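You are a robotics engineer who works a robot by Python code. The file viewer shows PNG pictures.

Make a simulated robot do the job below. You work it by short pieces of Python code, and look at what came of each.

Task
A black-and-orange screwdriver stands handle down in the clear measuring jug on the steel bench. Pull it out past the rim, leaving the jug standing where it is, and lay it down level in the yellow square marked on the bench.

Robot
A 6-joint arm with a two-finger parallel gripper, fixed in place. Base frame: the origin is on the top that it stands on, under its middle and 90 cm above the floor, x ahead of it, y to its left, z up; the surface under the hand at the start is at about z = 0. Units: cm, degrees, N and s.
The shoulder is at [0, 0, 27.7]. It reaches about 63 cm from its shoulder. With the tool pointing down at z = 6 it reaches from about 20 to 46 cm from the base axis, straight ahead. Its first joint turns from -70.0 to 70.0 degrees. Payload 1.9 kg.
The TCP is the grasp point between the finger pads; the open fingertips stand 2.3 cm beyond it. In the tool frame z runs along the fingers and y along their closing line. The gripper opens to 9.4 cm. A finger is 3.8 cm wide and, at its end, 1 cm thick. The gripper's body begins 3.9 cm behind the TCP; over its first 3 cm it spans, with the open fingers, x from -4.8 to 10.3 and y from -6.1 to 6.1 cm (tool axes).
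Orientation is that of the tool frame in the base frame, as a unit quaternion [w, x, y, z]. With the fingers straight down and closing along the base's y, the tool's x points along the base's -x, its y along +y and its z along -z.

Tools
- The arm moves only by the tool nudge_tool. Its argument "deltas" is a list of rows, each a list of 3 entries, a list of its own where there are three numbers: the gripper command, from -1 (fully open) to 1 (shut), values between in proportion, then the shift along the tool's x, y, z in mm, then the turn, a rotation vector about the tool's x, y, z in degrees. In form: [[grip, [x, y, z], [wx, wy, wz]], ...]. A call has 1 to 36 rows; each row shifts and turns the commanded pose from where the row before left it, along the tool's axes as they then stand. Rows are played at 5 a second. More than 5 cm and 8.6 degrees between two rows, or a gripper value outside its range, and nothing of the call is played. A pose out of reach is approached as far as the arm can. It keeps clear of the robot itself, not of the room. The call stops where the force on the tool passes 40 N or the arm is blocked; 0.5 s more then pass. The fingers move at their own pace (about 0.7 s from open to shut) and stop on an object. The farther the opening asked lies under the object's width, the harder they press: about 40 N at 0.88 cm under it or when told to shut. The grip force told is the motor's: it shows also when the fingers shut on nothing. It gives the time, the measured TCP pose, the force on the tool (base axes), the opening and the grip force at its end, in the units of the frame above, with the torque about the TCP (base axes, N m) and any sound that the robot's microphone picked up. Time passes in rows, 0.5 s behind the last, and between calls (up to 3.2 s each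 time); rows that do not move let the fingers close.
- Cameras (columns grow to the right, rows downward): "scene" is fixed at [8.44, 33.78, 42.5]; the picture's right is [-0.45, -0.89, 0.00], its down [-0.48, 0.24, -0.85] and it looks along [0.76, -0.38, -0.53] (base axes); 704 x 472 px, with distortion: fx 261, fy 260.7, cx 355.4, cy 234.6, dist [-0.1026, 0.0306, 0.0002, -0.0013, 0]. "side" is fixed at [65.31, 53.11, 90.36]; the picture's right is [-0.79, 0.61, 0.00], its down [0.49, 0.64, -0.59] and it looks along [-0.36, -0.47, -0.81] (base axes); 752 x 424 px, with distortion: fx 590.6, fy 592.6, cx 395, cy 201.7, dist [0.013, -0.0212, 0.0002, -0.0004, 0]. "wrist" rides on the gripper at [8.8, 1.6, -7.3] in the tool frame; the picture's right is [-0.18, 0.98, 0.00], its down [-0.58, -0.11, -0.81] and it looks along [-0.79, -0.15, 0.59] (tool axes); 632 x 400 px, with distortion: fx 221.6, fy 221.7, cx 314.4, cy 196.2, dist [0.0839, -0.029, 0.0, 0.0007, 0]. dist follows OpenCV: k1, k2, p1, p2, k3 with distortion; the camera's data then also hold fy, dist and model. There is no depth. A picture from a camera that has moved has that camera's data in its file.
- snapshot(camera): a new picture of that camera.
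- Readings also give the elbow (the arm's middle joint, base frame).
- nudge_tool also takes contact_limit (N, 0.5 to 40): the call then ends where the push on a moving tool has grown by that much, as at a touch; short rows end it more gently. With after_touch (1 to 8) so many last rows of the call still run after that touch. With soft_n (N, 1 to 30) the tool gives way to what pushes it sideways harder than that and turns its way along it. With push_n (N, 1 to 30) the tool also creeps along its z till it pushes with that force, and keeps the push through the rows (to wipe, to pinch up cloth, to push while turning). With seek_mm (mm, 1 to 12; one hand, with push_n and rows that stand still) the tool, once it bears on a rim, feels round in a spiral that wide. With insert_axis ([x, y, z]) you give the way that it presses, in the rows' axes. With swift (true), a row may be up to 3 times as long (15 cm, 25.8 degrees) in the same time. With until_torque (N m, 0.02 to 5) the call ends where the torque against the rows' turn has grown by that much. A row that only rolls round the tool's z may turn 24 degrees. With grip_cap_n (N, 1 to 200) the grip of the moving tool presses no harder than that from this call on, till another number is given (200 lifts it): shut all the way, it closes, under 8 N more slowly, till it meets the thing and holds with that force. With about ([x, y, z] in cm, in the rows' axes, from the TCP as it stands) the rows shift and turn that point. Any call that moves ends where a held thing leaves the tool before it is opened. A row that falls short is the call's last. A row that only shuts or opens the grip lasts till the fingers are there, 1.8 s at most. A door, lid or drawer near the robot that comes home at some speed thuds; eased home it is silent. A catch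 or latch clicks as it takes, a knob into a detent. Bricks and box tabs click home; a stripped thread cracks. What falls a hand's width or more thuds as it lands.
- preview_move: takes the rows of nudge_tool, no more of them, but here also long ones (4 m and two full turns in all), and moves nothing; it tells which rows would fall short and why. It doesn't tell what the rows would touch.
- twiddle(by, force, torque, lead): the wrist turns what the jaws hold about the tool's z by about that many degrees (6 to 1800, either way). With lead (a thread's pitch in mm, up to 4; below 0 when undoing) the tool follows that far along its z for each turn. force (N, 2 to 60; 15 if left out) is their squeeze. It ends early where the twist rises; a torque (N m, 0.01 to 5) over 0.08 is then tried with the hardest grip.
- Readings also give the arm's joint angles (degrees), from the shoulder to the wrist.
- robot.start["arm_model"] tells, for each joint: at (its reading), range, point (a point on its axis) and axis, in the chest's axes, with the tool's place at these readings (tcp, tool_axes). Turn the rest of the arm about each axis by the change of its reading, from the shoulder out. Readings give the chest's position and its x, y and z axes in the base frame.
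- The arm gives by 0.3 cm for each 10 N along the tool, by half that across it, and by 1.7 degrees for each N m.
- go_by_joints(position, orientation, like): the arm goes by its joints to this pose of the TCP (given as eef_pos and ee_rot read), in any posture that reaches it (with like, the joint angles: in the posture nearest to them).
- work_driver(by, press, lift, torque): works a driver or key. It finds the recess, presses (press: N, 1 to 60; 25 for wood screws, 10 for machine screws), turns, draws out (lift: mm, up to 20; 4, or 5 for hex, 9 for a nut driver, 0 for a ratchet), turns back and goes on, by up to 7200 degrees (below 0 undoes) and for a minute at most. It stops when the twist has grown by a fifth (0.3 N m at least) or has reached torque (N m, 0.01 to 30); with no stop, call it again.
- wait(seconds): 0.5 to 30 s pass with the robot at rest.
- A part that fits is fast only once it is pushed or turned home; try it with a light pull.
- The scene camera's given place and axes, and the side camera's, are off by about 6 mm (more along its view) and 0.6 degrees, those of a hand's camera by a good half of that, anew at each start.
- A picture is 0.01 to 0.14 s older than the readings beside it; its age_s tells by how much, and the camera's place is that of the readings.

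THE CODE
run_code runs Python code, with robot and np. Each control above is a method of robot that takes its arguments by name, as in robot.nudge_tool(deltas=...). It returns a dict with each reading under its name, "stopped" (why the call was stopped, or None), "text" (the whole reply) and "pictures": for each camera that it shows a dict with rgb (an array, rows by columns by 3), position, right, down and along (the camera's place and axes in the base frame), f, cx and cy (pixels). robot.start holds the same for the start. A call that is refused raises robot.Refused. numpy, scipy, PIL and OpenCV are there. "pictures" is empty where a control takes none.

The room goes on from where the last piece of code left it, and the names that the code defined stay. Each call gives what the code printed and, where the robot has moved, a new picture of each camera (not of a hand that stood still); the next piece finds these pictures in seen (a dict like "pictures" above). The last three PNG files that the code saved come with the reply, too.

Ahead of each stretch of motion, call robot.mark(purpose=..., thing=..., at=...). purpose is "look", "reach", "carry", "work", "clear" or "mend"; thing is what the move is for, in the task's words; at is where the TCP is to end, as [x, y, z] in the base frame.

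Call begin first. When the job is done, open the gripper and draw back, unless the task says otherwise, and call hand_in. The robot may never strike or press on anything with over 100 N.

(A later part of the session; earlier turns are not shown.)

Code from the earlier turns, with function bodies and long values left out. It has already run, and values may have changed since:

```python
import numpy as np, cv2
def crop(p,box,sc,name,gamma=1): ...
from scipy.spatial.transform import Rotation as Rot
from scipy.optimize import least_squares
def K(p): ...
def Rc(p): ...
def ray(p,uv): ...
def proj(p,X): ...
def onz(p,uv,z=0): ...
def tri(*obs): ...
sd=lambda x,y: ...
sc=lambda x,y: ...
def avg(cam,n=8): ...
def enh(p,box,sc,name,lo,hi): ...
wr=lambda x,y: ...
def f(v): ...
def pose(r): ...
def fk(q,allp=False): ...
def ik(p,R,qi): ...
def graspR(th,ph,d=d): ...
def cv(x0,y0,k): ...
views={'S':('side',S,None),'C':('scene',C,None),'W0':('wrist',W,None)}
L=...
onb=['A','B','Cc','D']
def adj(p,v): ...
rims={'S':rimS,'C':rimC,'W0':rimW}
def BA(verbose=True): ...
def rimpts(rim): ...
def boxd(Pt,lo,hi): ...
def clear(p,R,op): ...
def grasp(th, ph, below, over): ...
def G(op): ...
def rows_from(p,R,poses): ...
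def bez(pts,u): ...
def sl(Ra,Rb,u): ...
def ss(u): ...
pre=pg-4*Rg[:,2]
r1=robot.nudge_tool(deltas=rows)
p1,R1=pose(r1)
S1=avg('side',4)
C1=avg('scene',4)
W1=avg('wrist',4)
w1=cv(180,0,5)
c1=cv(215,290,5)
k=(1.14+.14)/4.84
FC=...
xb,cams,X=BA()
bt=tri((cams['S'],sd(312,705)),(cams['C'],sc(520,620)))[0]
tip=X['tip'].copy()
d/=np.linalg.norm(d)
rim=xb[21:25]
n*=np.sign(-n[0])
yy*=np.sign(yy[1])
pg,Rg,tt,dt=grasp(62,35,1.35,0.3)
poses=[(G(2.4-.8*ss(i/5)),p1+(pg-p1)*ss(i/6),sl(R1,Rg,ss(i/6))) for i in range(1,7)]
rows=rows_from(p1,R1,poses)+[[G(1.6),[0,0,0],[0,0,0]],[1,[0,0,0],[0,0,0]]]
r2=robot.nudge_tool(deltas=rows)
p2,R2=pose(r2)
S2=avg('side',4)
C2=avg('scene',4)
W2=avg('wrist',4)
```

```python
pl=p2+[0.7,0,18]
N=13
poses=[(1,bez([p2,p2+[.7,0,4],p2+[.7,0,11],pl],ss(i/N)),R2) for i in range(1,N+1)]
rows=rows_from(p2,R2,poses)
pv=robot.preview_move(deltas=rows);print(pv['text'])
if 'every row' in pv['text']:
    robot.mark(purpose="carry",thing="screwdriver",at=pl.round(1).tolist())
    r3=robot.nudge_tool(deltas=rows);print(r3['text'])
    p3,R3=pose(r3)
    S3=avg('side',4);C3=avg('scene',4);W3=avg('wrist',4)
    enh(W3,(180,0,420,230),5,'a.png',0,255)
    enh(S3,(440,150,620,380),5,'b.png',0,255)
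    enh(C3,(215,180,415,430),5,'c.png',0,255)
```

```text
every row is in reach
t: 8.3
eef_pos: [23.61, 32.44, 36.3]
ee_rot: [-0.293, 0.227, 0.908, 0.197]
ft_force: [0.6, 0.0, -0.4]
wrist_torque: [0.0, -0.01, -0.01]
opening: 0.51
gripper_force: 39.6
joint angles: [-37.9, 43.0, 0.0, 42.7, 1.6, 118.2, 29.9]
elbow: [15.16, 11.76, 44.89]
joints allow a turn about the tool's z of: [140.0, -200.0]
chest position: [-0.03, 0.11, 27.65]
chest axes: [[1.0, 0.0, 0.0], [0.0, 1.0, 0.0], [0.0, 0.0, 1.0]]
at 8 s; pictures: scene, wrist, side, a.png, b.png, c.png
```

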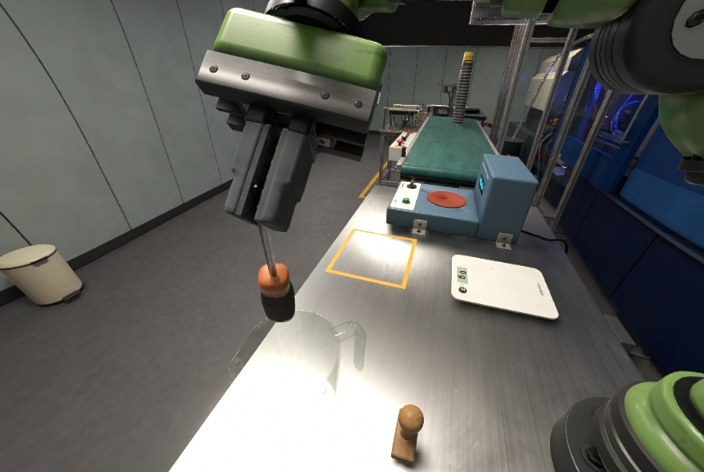

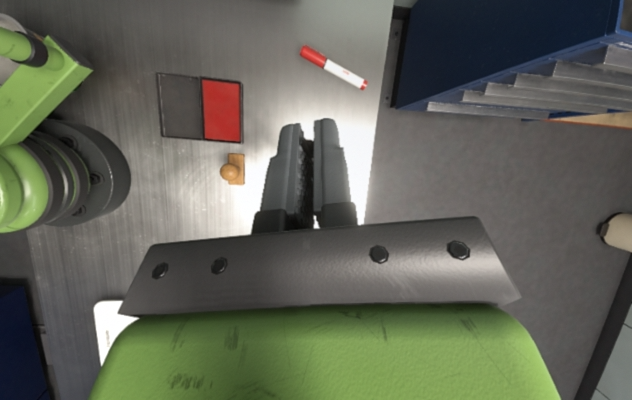

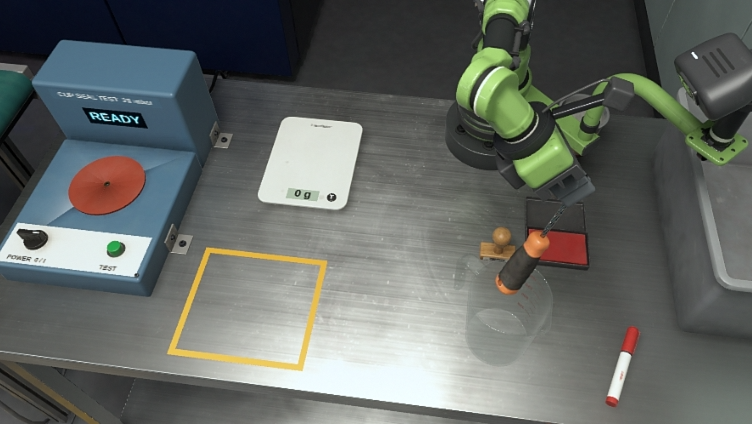

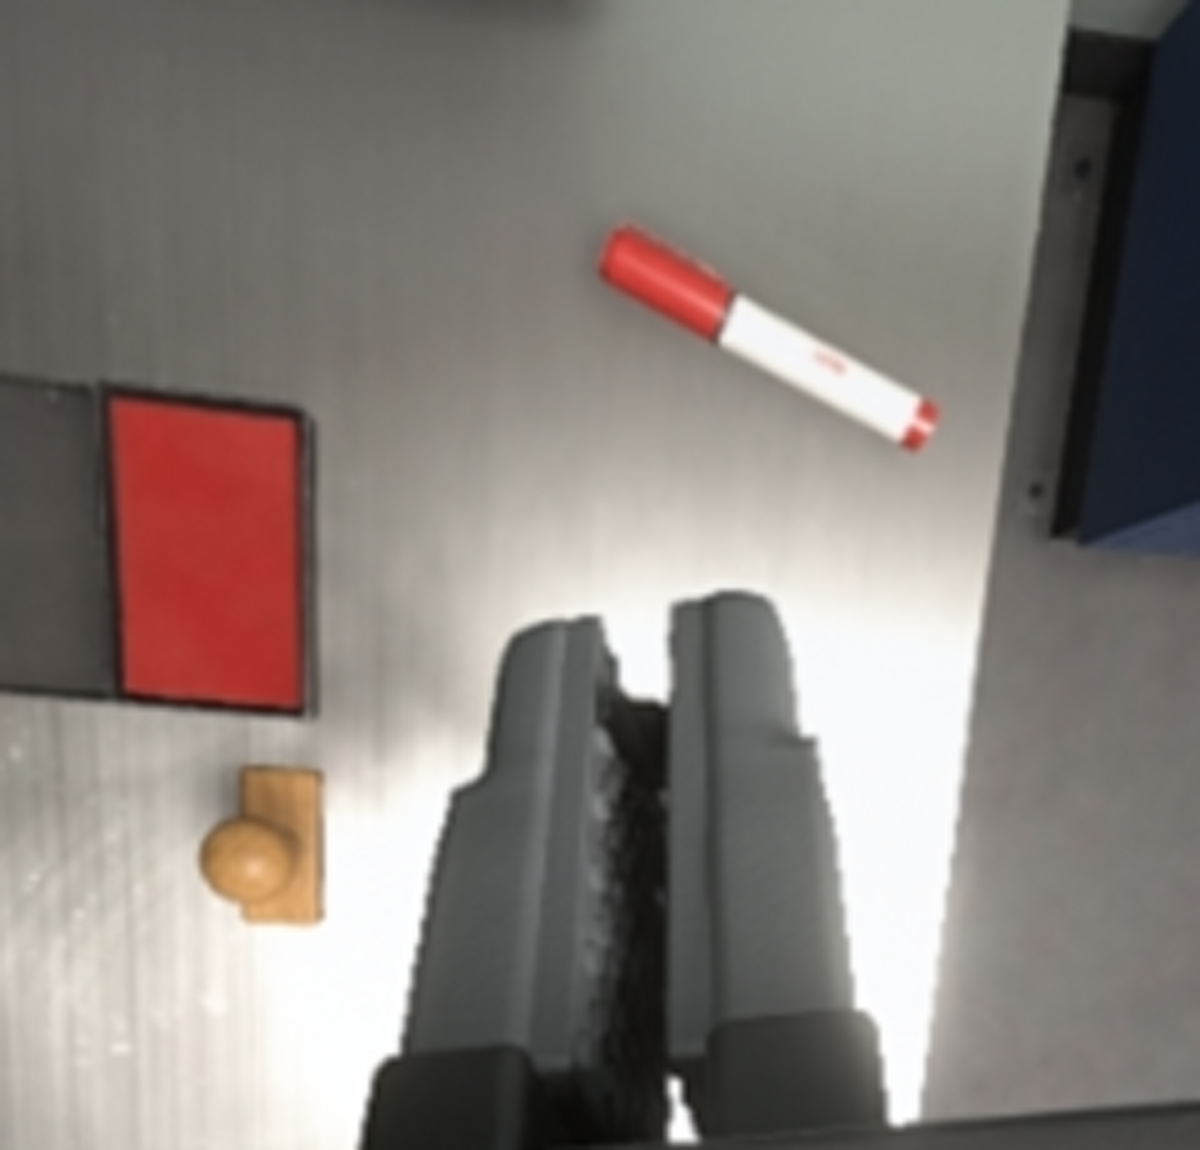

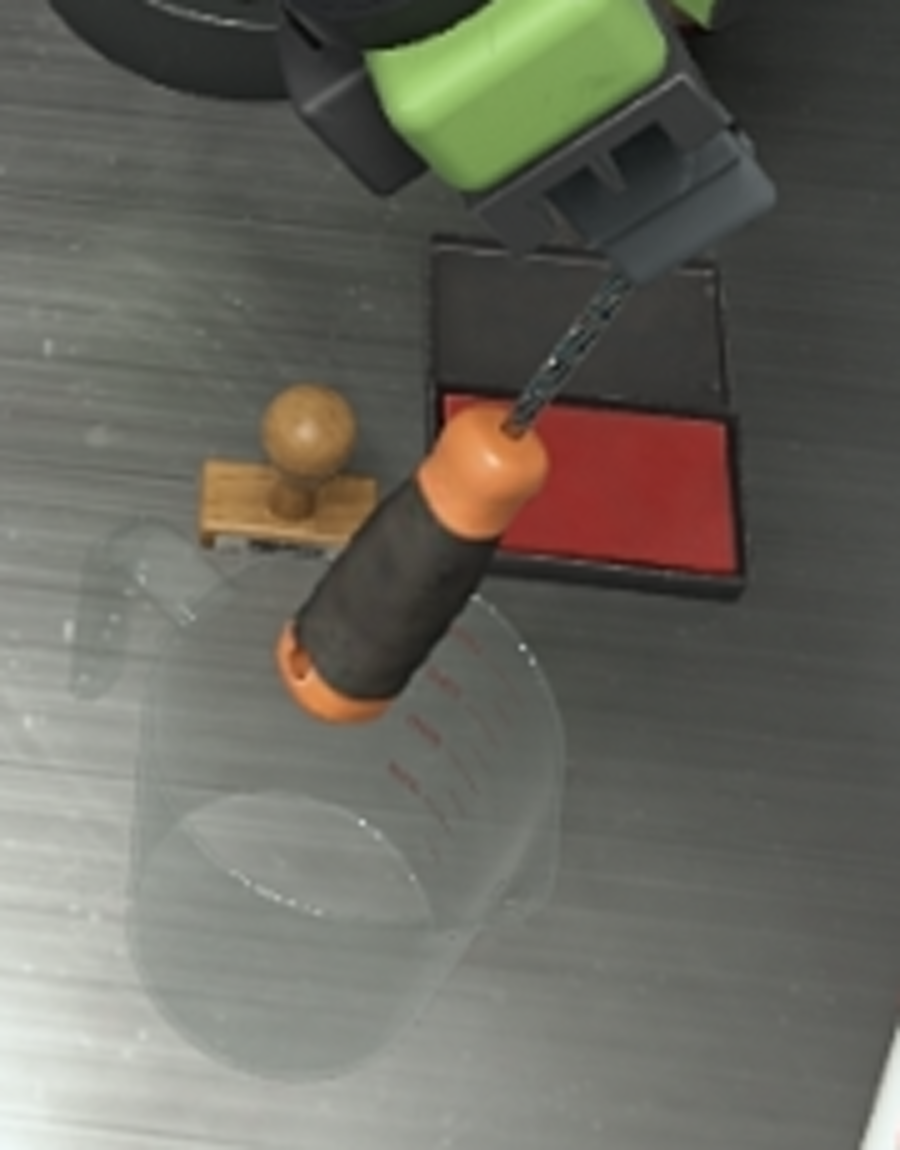

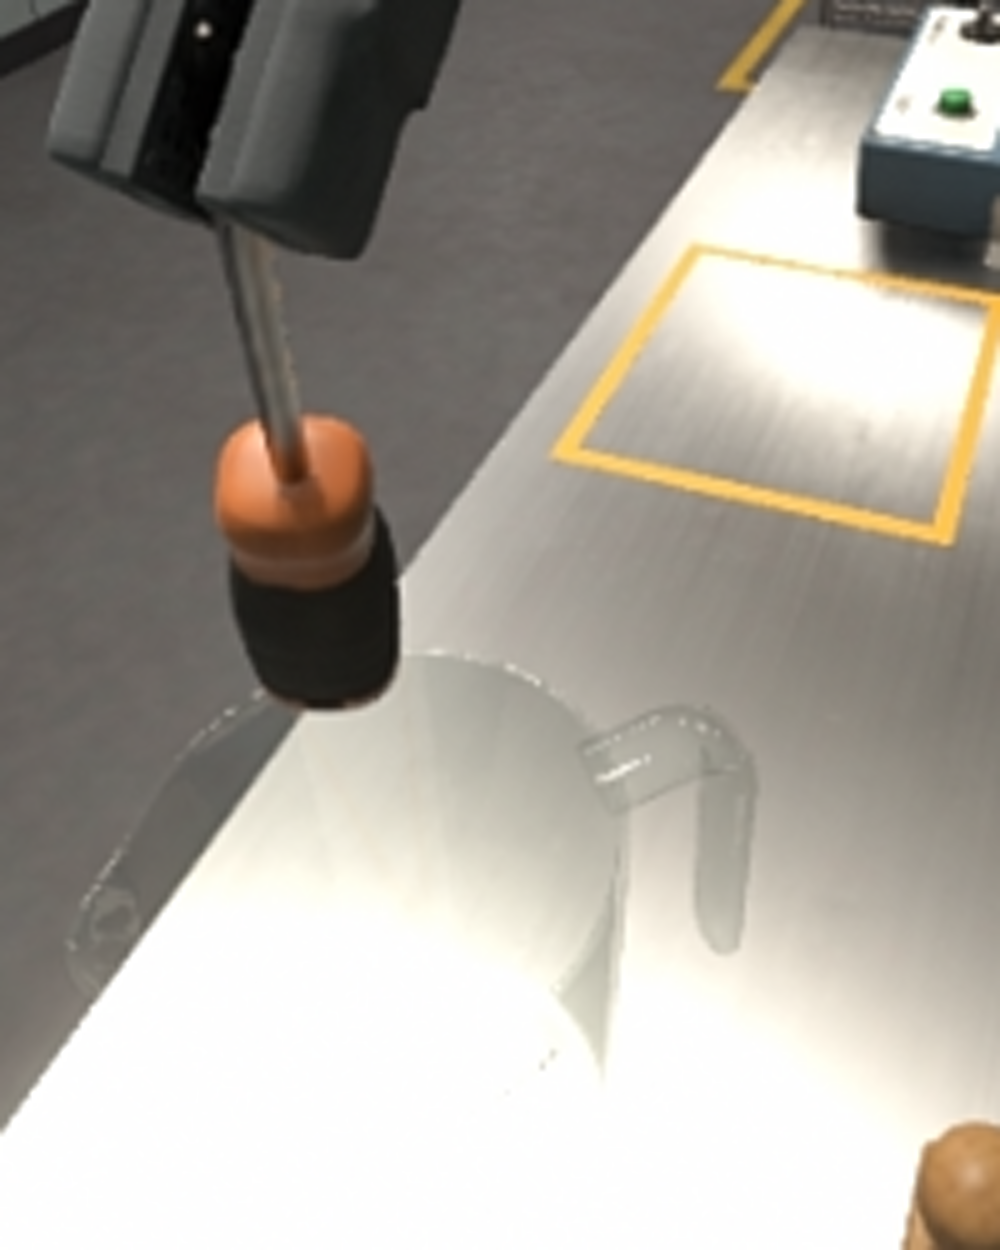

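```python
s3=cv(440,150,5);c3=cv(215,180,5)
cS,cC=cams['S'],cams['C']
nk,e=tri((cS,s3(512,432)),(cC,c3(292,473)));print(nk,e,R3.T@(nk-p3))
bt3,e=tri((cS,s3(337,672)),(cC,c3(328,660)));print(bt3,e,R3.T@(bt3-p3))
print('at grasp',R2.T@(X['neck']-p2),R2.T@(bt-p2))
o_,d1=ray(cC,c3(236,630));_,d2=ray(cC,c3(400,595));print('handle width',np.linalg.norm(d1-d2)*np.linalg.norm((nk*.4+bt3*.6)-o_))
tt=np.array([2.15,0,.56]);dt=R3.T@(bt3-p3)-tt;dt/=np.linalg.norm(dt);print(dt,np.degrees(np.arccos(dt[2])))
ctr=np.mean([X[k] for k in onb],0);dg=X['D']-X['B'];dg[2]=0;dg/=np.linalg.norm(dg)
def place(tt,dt,h):
    yt=np.array([0,1,0.]);yt-=dt*(yt@dt);yt/=np.linalg.norm(yt)
    A=np.array([dt,yt,np.cross(dt,yt)]).T;yb=np.cross([0,0,1],dg);B=np.array([dg,yb,[0,0,1]]).T
    R=B@A.T;T=ctr-11.0*dg;T[2]=h;return T-R@tt,R
pf,Rf=place(tt,dt,1.65);print(pf,Rf[:,2],'finger corner',pf+Rf@[1.9,0,2.3])
ph_=pf+[0,0,2.5]
N=22
poses=[(1,bez([p3,p3+[9,-12,0],ph_+[-1,1,16],ph_],ss(i/N)),sl(R3,Rf,ss(i/(N-1)))) for i in range(1,N+1)]
q=np.array(r3['joint angles'])
def jugd(Pt):
    rr=np.hypot(*(Pt[:,:2]-rim[:2]).T);return np.hypot(np.maximum(0,rr-10.5),np.maximum(0,Pt[:,2]-14.6)).min()
for g,pp,RR in poses:
    q,e=ik(pp,RR,q);sp=pp+(tt+np.outer(np.linspace(0,20,11),dt))@RR.T
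    print(pp,q.round(),round(e,2),'butt',sp[-1],round(jugd(sp)-1.2,1),round(jugd((pp+RR@[10,1.6,-7.5])[None])-3,1))
rows=rows_from(p3,R3,poses);print(max(np.linalg.norm(r[1]) for r in rows),max(np.linalg.norm(r[2]) for r in rows))
print(robot.preview_move(deltas=rows)['text'])
```

```text
[26.22 33.08 27.9 ] [0.02, 0.02] [-6.92  0.02  5.47]
[30.17 32.87 19.33] [0.09, 0.09] [-15.17  -0.    10.05]
at grasp [-6.72  0.2   5.17] [-15.51   0.1    9.98]
handle width 3.228155914982795
[-0.88 -0.    0.48] 61.27950992601931
[48.01  4.26  3.17] [ 0.48 -0.02 -0.88] finger corner [47.45  4.29  0.24]
[23.77 32.22 36.3 ] [-38.  43.   0.  43.   1. 119.  29.] 0.0 butt [30.56 32.6  19.15] 3.3 30.9
[24.25 31.6  36.28] [-37.  43.   0.  42.  -1. 120.  28.] 0.0 butt [31.38 31.83 19.26] 3.5 30.8
[25.02 30.59 36.19] [-36.  43.   0.  42.  -4. 121.  25.] 0.0 butt [32.69 30.62 19.41] 3.6 30.6
[26.07 29.24 35.98] [-34.  43.   0.  41.  -7. 123.  22.] 0.0 butt [34.45 29.01 19.54] 3.7 30.2
[27.4  27.58 35.57] [-32.  42.   0.  41. -11. 124.  18.] 0.0 butt [36.62 27.05 19.6 ] 3.8 29.5
[28.96 25.66 34.92] [-30.  42.   0.  42. -14. 123.  13.] 0.0 butt [39.13 24.82 19.55] 4.5 28.5
[30.74 23.52 33.97] [-27.  42.   0.  43. -17. 121.   9.] 0.0 butt [41.91 22.38 19.33] 6.8 27.1
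[32.68 21.23 32.7 ] [-24.  42.   0.  45. -18. 116.   6.] 0.0 butt [44.87 19.83 18.93] 9.5 25.2
[34.71 18.87 31.1 ] [-21.  43.   0.  48. -19. 110.   4.] 0.0 butt [47.92 17.24 18.32] 11.6 23.0
[36.78 16.51 29.18] [-19.  43.   0.  52. -18. 101.   2.] 0.0 butt [50.96 14.71 17.51] 13.1 20.6
[38.81 14.22 26.99] [-16.  44.   0.  55. -17.  92.   1.] 0.0 butt [53.87 12.33 16.51] 13.8 18.1
[40.72 12.09 24.57] [-14.  46.   0.  58. -16.  81.   1.] 0.0 butt [56.58 10.17 15.35] 14.1 15.8
[42.47 10.18 22.01] [-12.  48.   0.  61. -14.  71.   1.] 0.0 butt [59.    8.28 14.05] 15.0 13.9
[43.98  8.53 19.37] [-10.  51.   0.  64. -13.  60.   2.] 0.0 butt [61.08  6.72 12.67] 16.2 12.5
[45.24  7.17 16.74] [ -9.  54.   0.  66. -12.  50.   3.] 0.0 butt [62.77  5.5  11.24] 17.7 11.9
[46.23  6.12 14.22] [ -8.  57.   0.  68. -12.  41.   5.] 0.0 butt [64.08  4.61  9.81] 19.2 11.9
[46.96  5.35 11.88] [ -7.  61.   0.  69. -13.  33.   8.] 0.0 butt [65.03  4.01  8.44] 20.3 12.5
[47.45  4.83  9.82] [ -7.  64.   0.  69. -15.  26.  12.] 0.0 butt [65.67  3.66  7.17] 21.1 13.2
[47.75  4.52  8.1 ] [ -7.  66.   0.  69. -18.  21.  16.] 0.0 butt [66.06  3.49  6.06] 21.6 13.6
[47.91  4.35  6.79] [ -7.  69.   0.  69. -21.  17.  21.] 0.0 butt [66.26  3.41  5.13] 21.9 13.8
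[47.99  4.28  5.96] [ -7.  70.   0.  69. -23.  16.  23.] 0.0 butt [66.35  3.37  4.44] 22.0 13.9
[48.01  4.26  5.67] [ -6.  71.   0.  68. -23.  16.  23.] 0.0 butt [66.37  3.35  4.15] 22.0 14.0
37.58587149255357 5.116114739080895
every row is in reach
at 8 s; pictures: scene, wrist, side
```

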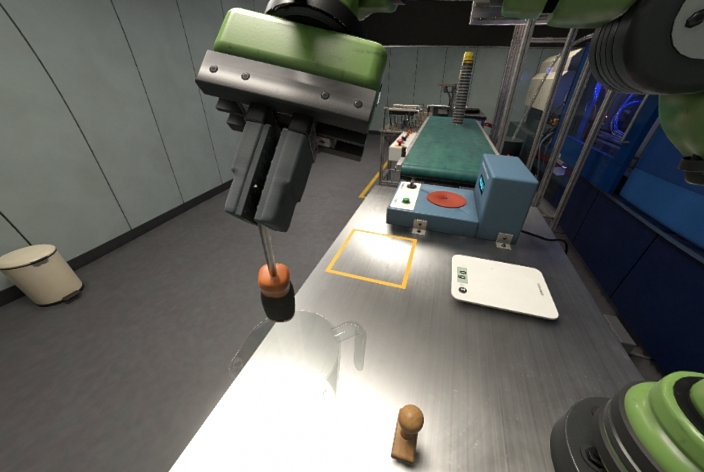

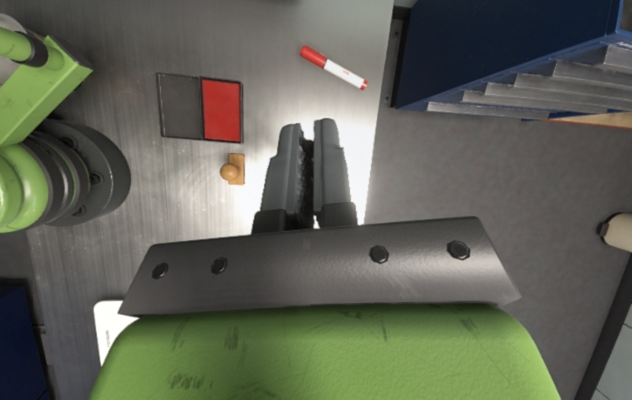

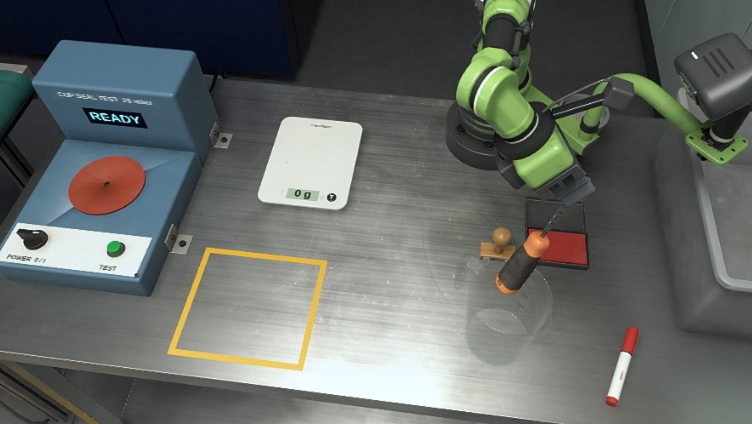

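```python
robot.mark(purpose="carry",thing="screwdriver",at=pf.round(1).tolist())
r4=robot.nudge_tool(deltas=rows);print(r4['text'])
p4,R4=pose(r4);print(p4-ph_,np.degrees(Rot.from_matrix(Rf.T@R4).as_rotvec()))
S4=avg('side',4);C4=avg('scene',4);W4=avg('wrist',4)
enh(W4,(180,0,420,230),5,'a.png',0,255)
enh(S4,(160,210,360,380),6,'b.png',0,255)
enh(C4,(315,190,445,300),8,'c.png',0,255)
sp=p4+np.array([tt,R3.T@(nk-p3),R3.T@(bt3-p3)])@R4.T;print(sp)
print((proj(cS,sp)-[160,210]+.5)*6-.5,(proj(cC,sp)-[315,190]+.5)*8-.5)
```

```text
t: 12.7
eef_pos: [47.96, 4.39, 6.91]
ee_rot: [0.244, 0.026, 0.969, -0.006]
ft_force: [0.2, -0.3, 0.3]
wrist_torque: [-0.01, 0.02, -0.01]
opening: 0.0
gripper_force: 30.9
joint angles: [-6.8, 68.5, 0.0, 68.6, -21.5, 18.1, 20.5]
elbow: [24.85, 2.96, 34.72]
joints allow a turn about the tool's z of: [150.0, -190.0]
chest position: [-0.03, 0.11, 27.65]
chest axes: [[1.0, 0.0, 0.0], [0.0, 1.0, 0.0], [0.0, 0.0, 1.0]]
stopped in row 21: the held thing left the tool; the commanded pose is now the measured one
[-0.05  0.13  1.24] [0.06 0.45 0.24]
[[46.33  4.48  5.4 ]
 [56.63  3.95  5.37]
 [66.06  3.42  5.24]]
[[872.86 279.18]
 [536.21 469.46]
 [206.02 657.1 ]] [[665.45 570.25]
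 [496.73 391.38]
 [374.14 263.24]]
at 13 s; pictures: scene, wrist, side, a.png, b.png, c.png
```

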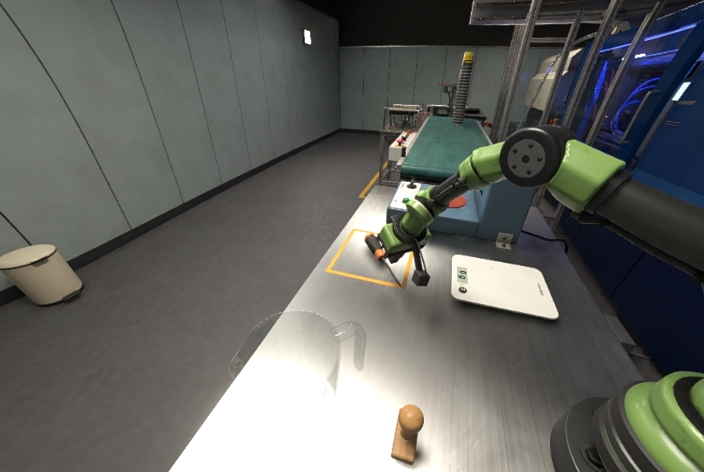

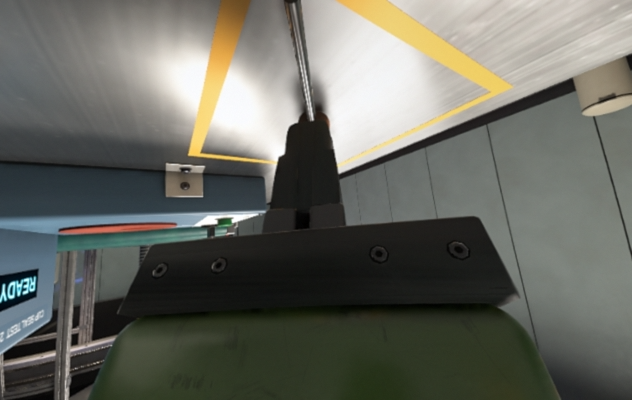

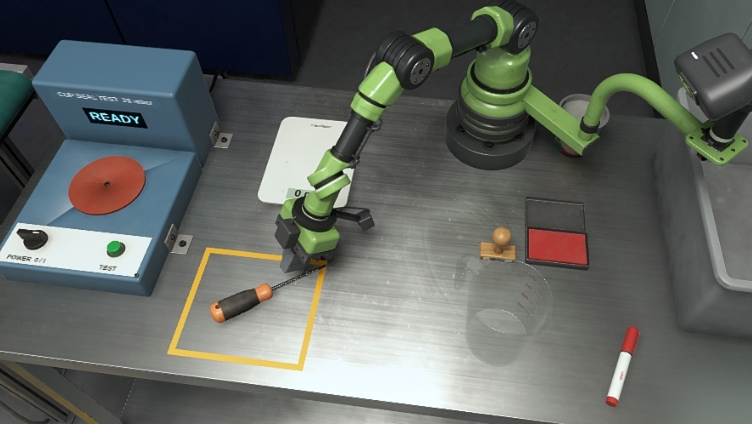

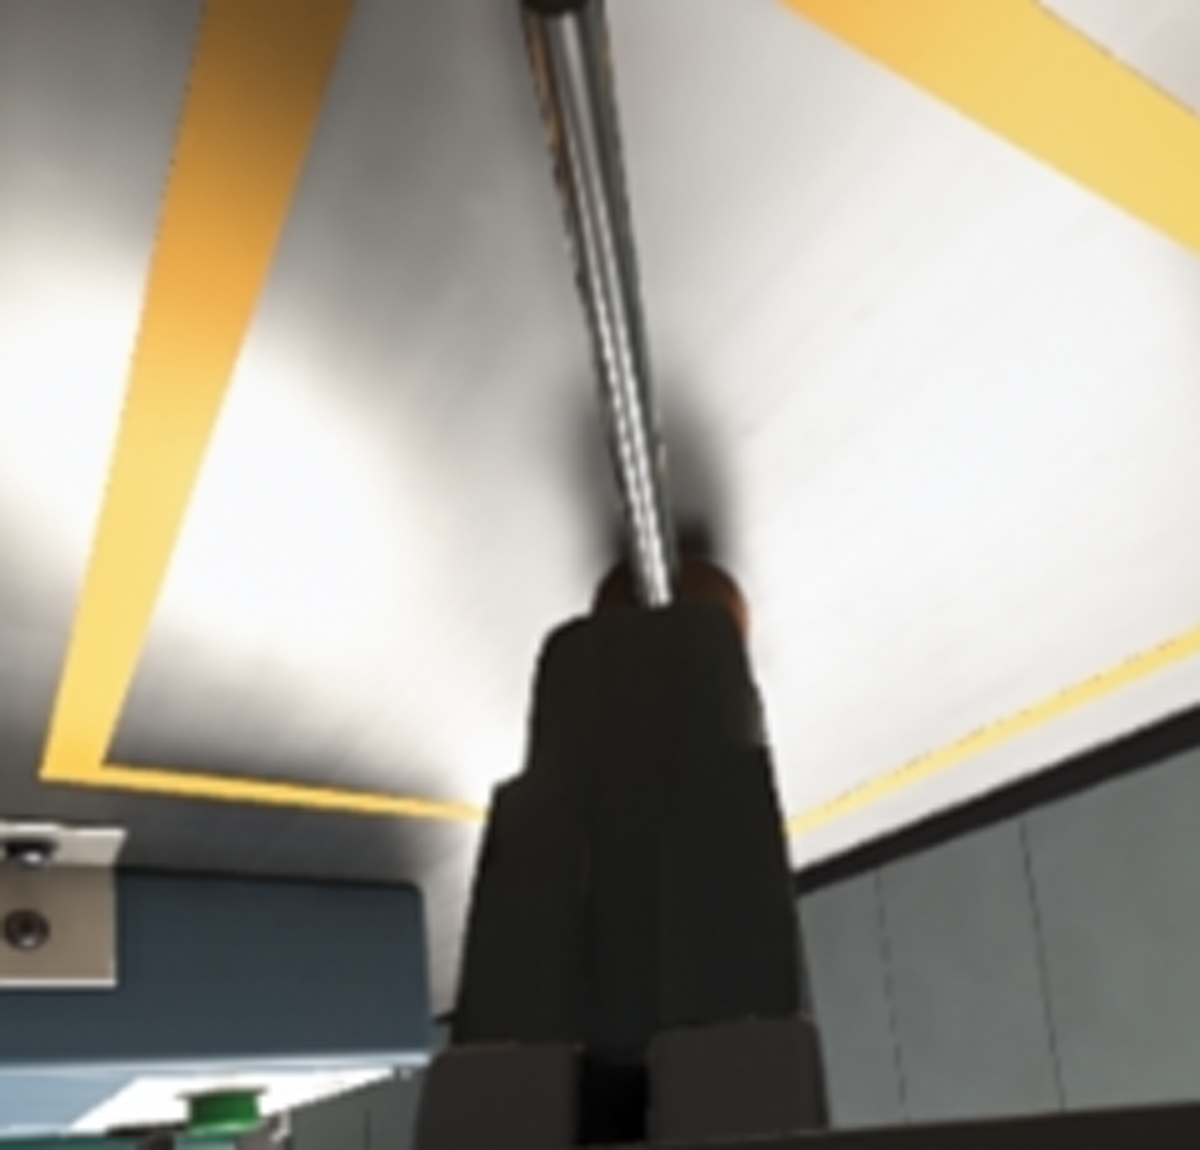

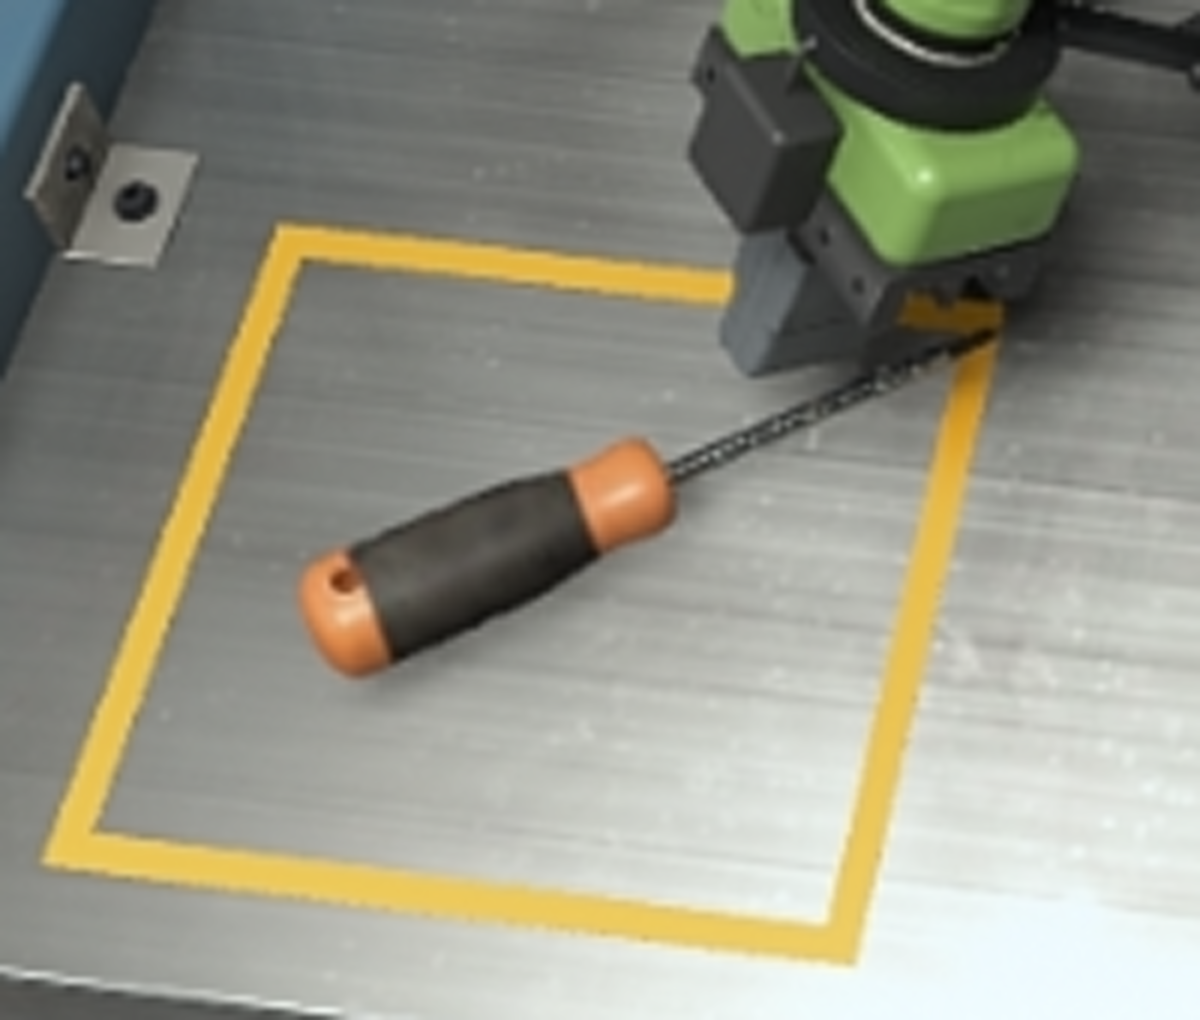

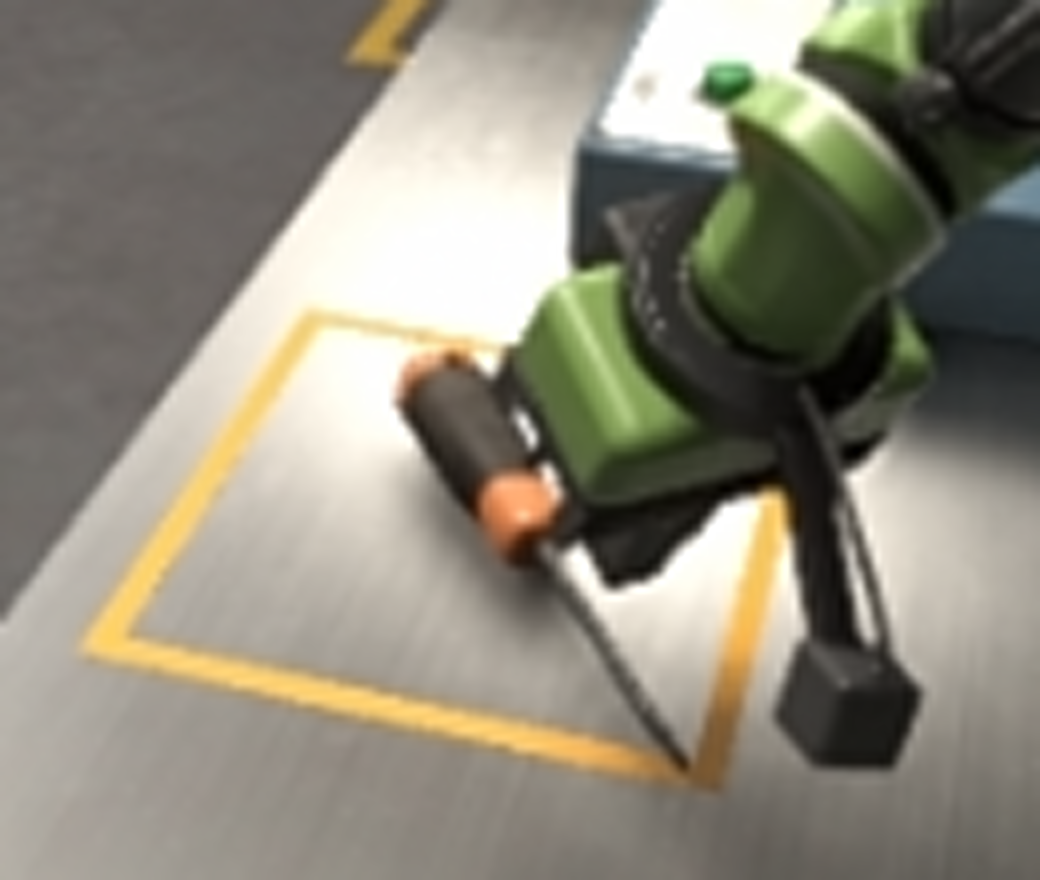

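```python
S5=avg('side',6);C5=avg('scene',6);W5=avg('wrist',6)
print(np.abs(S5['rgbf']-S4['rgbf'])[255:330,205:330].max())
s4=cv(160,210,6);c4=cv(315,190,8);cW=adj(W5,xb[12:18])
T5,e=tri((cS,s4(996,332)),(cC,c4(690,772)));print('tip',T5,e)
N5,e=tri((cS,s4(665,476)),(cC,c4(535,540)));print('neck',N5,e)
B5,e=tri((cS,s4(350,615)),(cC,c4(435,385)));print('butt',B5,e)
print('end',onz(cS,s4(312,634),1.6))
u=(N5-T5)/np.linalg.norm(N5-T5)
for uv in [w1(564,20),w1(610,300),w1(652,550)]:
    o_,e_=ray(cW,uv);m=np.cross(e_,u);m/=np.linalg.norm(m);print(m@(o_-T5),m,onz(cW,uv,1.2))
def margins(Pt):
    Q=[X[k][:2] for k in onb];out=[]
    for i in range(4):
        e=Q[(i+1)%4]-Q[i];e/=np.linalg.norm(e);nn=np.array([-e[1],e[0]]);nn*=np.sign(nn@(ctr[:2]-Q[i]));out.append(nn@(Pt[:2]-Q[i]))
    return np.array(out)
print(margins(T5),margins(B5))
enh(S5,(260,235,340,305),14,'a.png',0,255)
enh(C5,(360,225,420,295),14,'b.png',0,255)
enh(W5,(200,0,420,150),6,'c.png',0,160)
```

```text
29.5
tip [43.31  5.21  0.39] [0.07, 0.07]
neck [53.5   4.15  1.58] [0.03, 0.03]
butt [62.45  2.81  1.98] [0.04, 0.04]
end [63.51  2.42  1.6 ]
0.16658054007314055 [-0.11 -0.99  0.09] [44.49  4.99  1.2 ]
0.24664526019790978 [-0.12 -0.99  0.1 ] [47.09  4.61  1.2 ]
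0.3608654281843287 [-0.12 -0.99  0.11] [51.52  3.97  1.2 ]
[ 1.01  0.08 18.9  21.98] [12.87 15.28  7.09  6.71]
at 13 s; pictures: a.png, b.png, c.png
```

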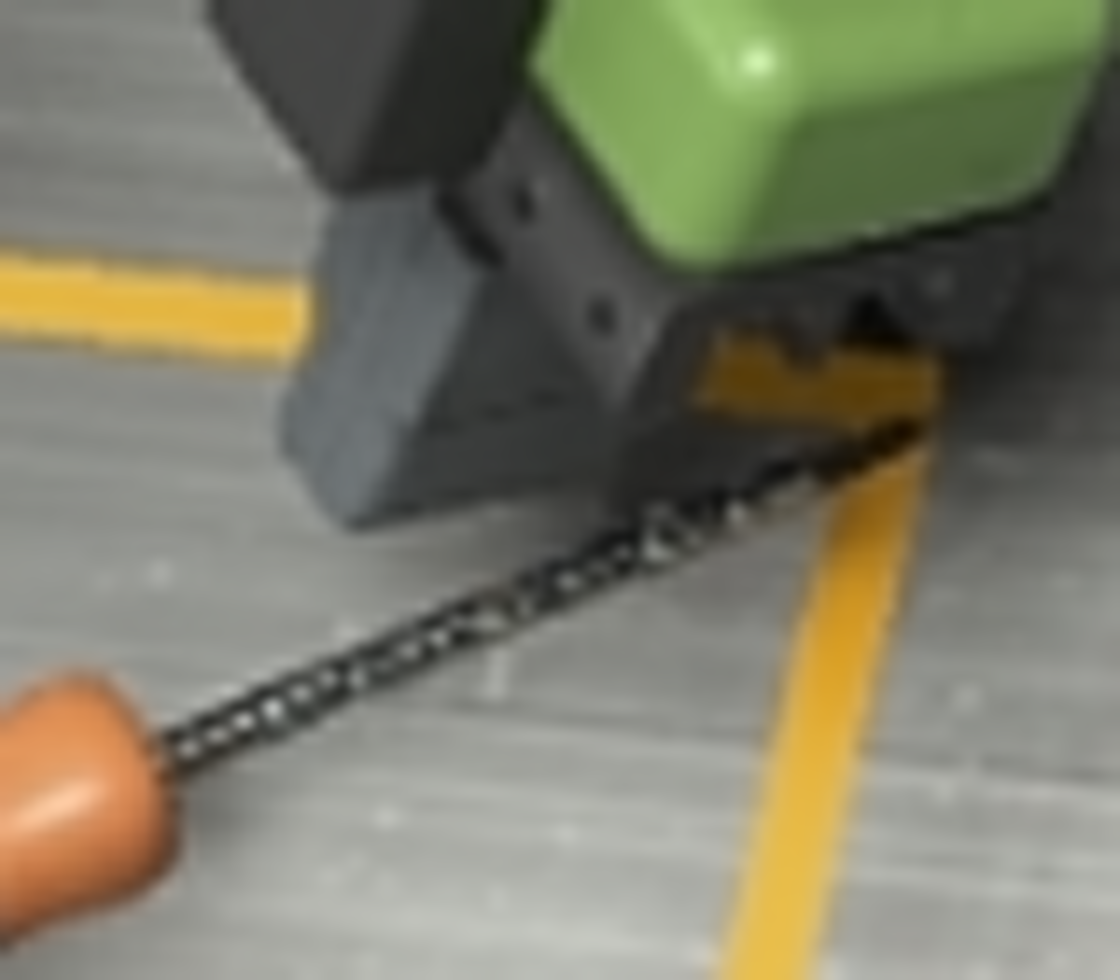

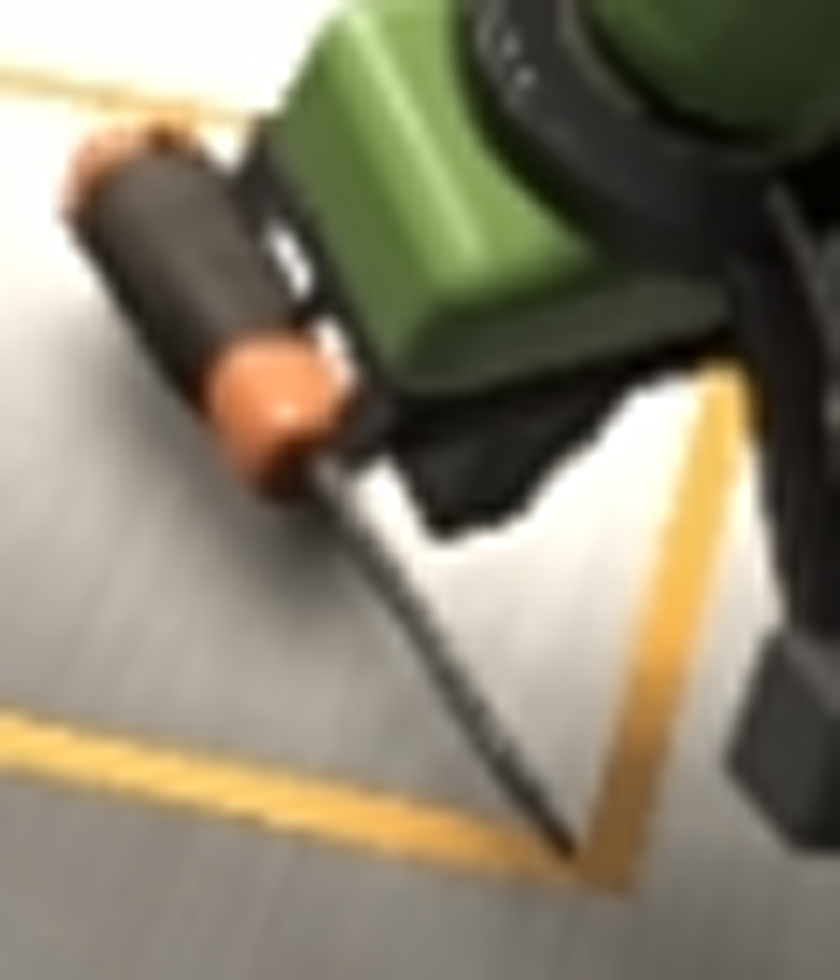

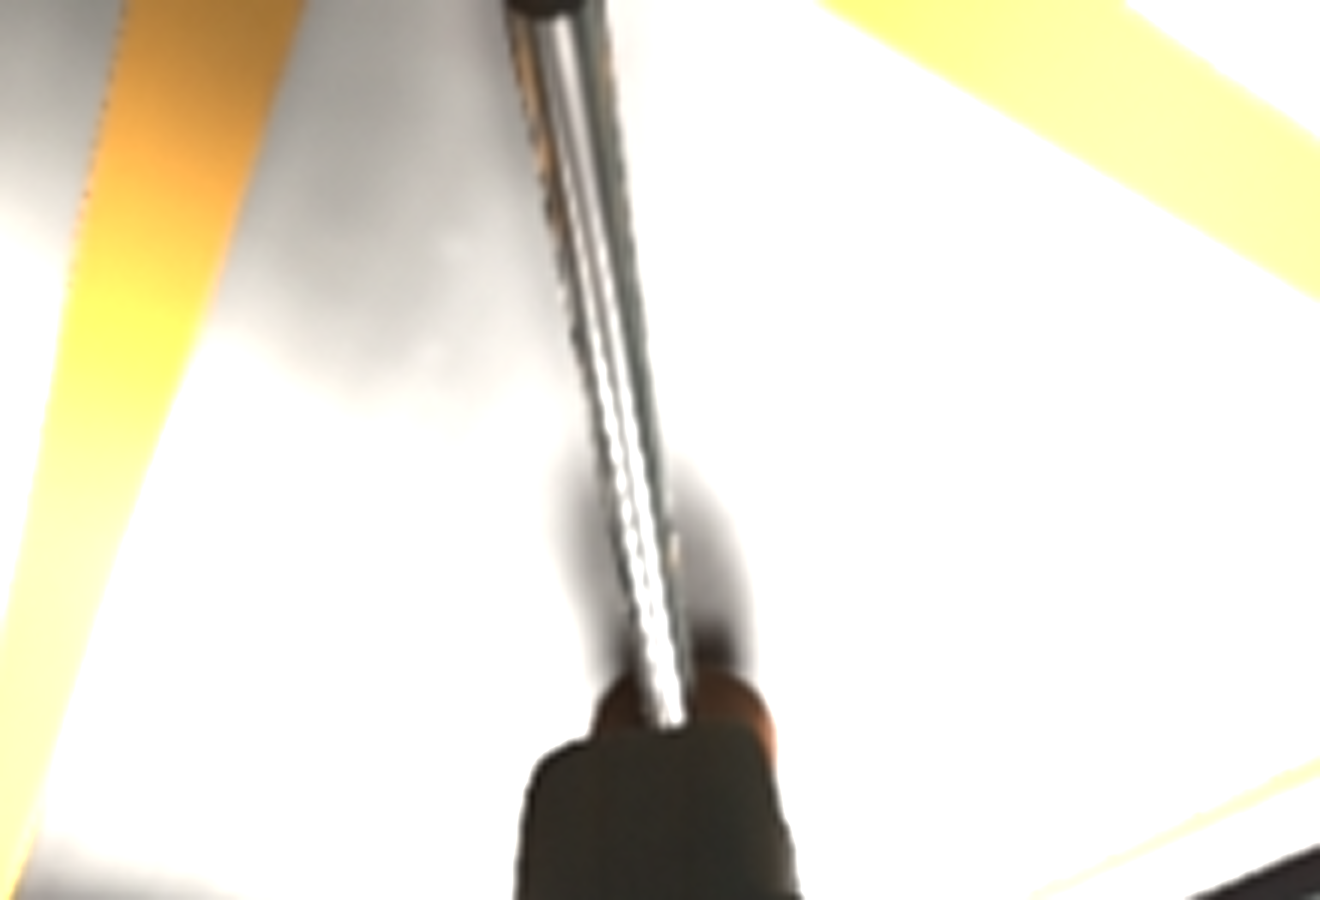

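```python
views['W5']=('wrist',W5,None)
L['A']['W5']=w1(39,779);L['s1']['W5']=w1(30,853);L['Cc']['W5']=(512.5,87)
s5=cv(260,235,14);c5=cv(360,225,14)
xb2,cams2,X2=BA()
cS,cC,cW=cams2['S'],cams2['C'],cams2['W5']
obs=[(cS,s5(920,430)),(cS,s5(540,592)),(cS,s5(175,757)),(cC,c5(570,850)),(cC,c5(445,672)),(cC,c5(335,495)),(cW,w1(564,20)),(cW,w1(610,300)),(cW,w1(652,550))]
def f(v):
    A_=np.array([43.3,v[0],v[1]]);B_=np.array([53.5,v[2],v[3]]);r=[]
    for c_,uv in obs:
        o_,e_=ray(c_,uv);m=np.cross(e_,B_-A_);r.append(m@(o_-A_)/np.linalg.norm(m))
    return r
o=least_squares(f,[5,.4,4,1.4]);print(o.x,o.fun)
T5=np.array([43.3,*o.x[:2]]);N5=np.array([53.5,*o.x[2:]]);print(onz(cS,s5(922,428),T5[2]),onz(cS,s5(165,760),N5[2]))
print('camera box centre',R4.T@(tri((cS,(365,219)),(cC,c4(848,700)))[0]-p4))
def toolR(th,u):
    u=np.array([u[0],u[1],0.]);u/=np.linalg.norm(u);t=np.radians(th)
    z=np.cos(t)*u+[0,0,-np.sin(t)];y=np.cross([0,0,1],u);return np.array([np.cross(y,z),y,z]).T
u=(N5-T5);u[2]=0;u/=np.linalg.norm(u)
for th in (56,58,60,62):
    Ra=toolR(th,u);pa=N5-u*(0.35+u@(Ra@[-1.9,0,2.3]));pa[2]=0.2-(Ra@[1.9,0,2.3])[2]
    Rb=toolR(th,dg);tt5=Ra.T@(T5-pa);Tn=ctr-11.2*dg;Tn[2]=T5[2];pb=Tn-Rb@tt5
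    qa,ea=ik(pa,Ra,r4['joint angles']);qb,eb=ik(pb,Rb,qa)
    print(th,pa,pb,qa.round(),qb.round(),round(eb,2),robot.preview_move(deltas=rows_from(p4,R4,[(0,pa,Ra),(1,pb+[0,0,1],Rb),(1,pb,Rb)]))['text'])
```

```text
f W0 [-0.09 -0.52]
f W0 [0.59 0.34]
f W0 [ 1.41 -0.36]
f W0 [ 0.85 -0.21]
f C [-0.38  0.06]
f S [0.12 0.22]
f S [-0.88  0.09]
f W1 [-0.27 -0.11]
f W1 [-2.09  0.36]
f C [ 0.19 -0.65]
f C [0.94 0.06]
[[-0.06  0.18 -0.19 -0.19  0.15 -0.11]
 [-0.76  0.55  0.3   0.24  0.45  0.04]
 [ 0.1   0.04  0.58  0.09  0.09  0.12]] [1.86 4.87 2.28] [28.64 32.96 14.56  5.83] 20.632475495284773
A [ 57.95 -11.19   0.  ] [0.13 0.12 0.04]
B [42.45  4.51 -0.  ] [0.11 0.11 0.05]
Cc [56.57 18.52  0.01] [0.1  0.07 0.04]
D [72.07  2.99  0.  ] [0.15 0.12 0.05]
tip [21.16 33.54 19.35] [0.04 0.04 0.1 ]
neck [25.57 33.17 10.33] [0.06 0.05 0.14]
[5.1  0.27 3.66 0.84] [-0.07  0.02 -0.01  0.09 -0.05  0.02 -0.    0.   -0.  ]
[43.24  5.18  0.27] [53.15  3.71  0.84]
camera box centre [ 9.55  2.07 -8.54]
56 [50.32  4.11  3.17] [53.27  4.    3.17] [ -7.  79.   0.  57. -44.  16.  48.] [ -6.  89.   0.  34. -19.  28.  11.] 0.0 every row is in reach
58 [50.35  4.1   3.16] [53.31  4.    3.16] [ -7.  80.   0.  55. -34.  19.  37.] [ -6.  91.   0.  27. -18.  35.   6.] 0.0 every row is in reach
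60 [50.39  4.1   3.14] [53.34  4.    3.14] [ -7.  81.   0.  51. -28.  23.  28.] [ -5.  97.   0.  12. -19.  48.  -1.] 0.06 every row is in reach
62 [50.42  4.09  3.12] [53.38  3.99  3.12] [ -7.  82.   0.  48. -24.  28.  22.] [ -5.  97.   0.  12. -19.  50.  -2.] 0.46 would fall short: row 2 (row 2: the arm is stretched; short by 0.4 cm and 1.0 degrees; no clear posture reaches the last pose from here; it does with the tool turned by [-1.0, -30.0, 0.0] degrees about the base axes)
at 13 s; pictures: scene, wrist, side
```

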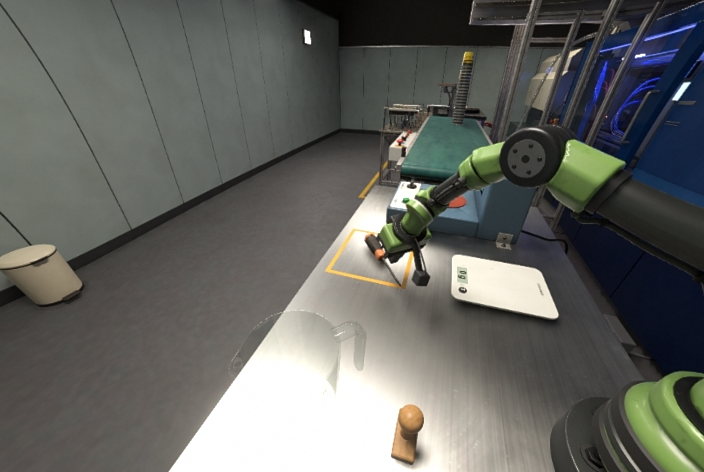

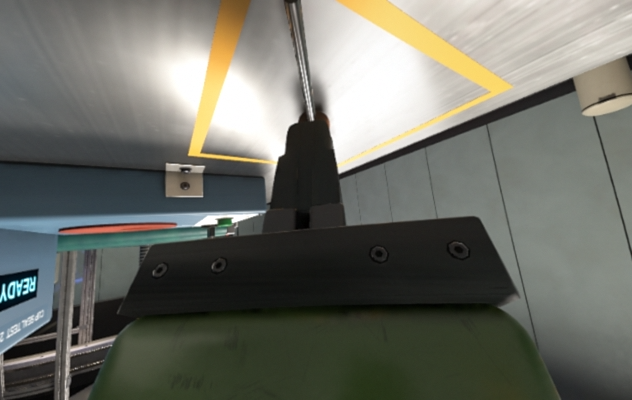

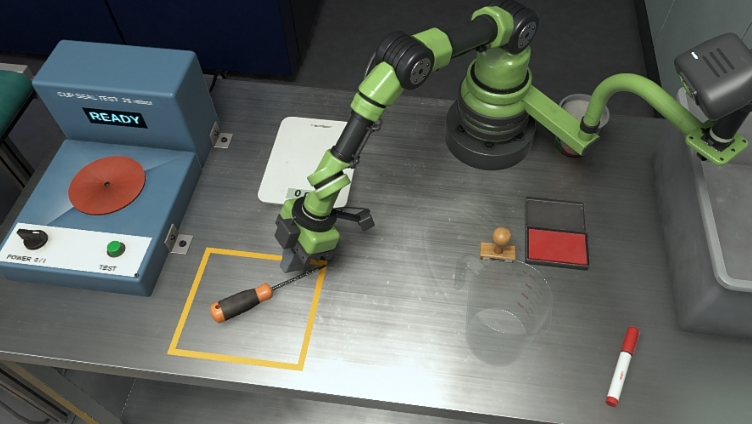

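```python
X=X2;ctr=np.mean([X[k] for k in onb],0);dg=X['D']-X['B'];dg[2]=0;dg/=np.linalg.norm(dg)
N5=np.array([53.25,3.78,1.35]);T5=np.array([43.3,5.12,.35]);u=N5-T5;u[2]=0;u/=np.linalg.norm(u)
Ra=toolR(58.5,u);pa=N5-u*(0.3+u@(Ra@[-1.9,0,2.3]));pa[2]=0.15-(Ra@[1.9,0,2.3])[2];print(pa)
N=9
poses=[(G(2.0),bez([p4,pa+[-.4,0,2.5],pa],ss(i/N)),sl(R4,Ra,ss(i/(N-2)))) for i in range(1,N+1)]
robot.mark(purpose="mend",thing="screwdriver",at=pa.round(1).tolist())
r6=robot.nudge_tool(deltas=rows_from(p4,R4,poses),contact_limit=4);print(r6['text'])
p6,R6=pose(r6);print(p6-pa,np.degrees(Rot.from_matrix(Ra.T@R6).as_rotvec()),p6+R6@[1.9,0,2.3])
S6=avg('side',4);C6=avg('scene',4);W6=avg('wrist',4)
enh(W6,(200,40,420,230),6,'a.png',0,180)
enh(S6,(160,210,360,380),6,'b.png',0,255)
enh(C6,(345,215,425,295),12,'c.png',0,255)
```

```text
[50.16  4.2   3.1 ]
t: 15.5
eef_pos: [50.28, 4.14, 3.19]
ee_rot: [0.269, 0.063, 0.961, -0.018]
ft_force: [1.1, -0.6, -0.4]
wrist_torque: [0.0, 0.02, -0.02]
opening: 1.98
gripper_force: 0.1
joint angles: [-7.3, 79.8, 0.0, 54.5, -32.0, 19.8, 33.7]
elbow: [25.46, 3.15, 29.65]
joints allow a turn about the tool's z of: [140.0, -210.0]
chest position: [-0.03, 0.11, 27.65]
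chest axes: [[1.0, 0.0, 0.0], [0.0, 1.0, 0.0], [0.0, 0.0, 1.0]]
[ 0.12 -0.06  0.09] [-0.05  0.22 -0.16] [49.85  4.19  0.24]
at 16 s; pictures: scene, wrist, side, a.png, b.png, c.png
```

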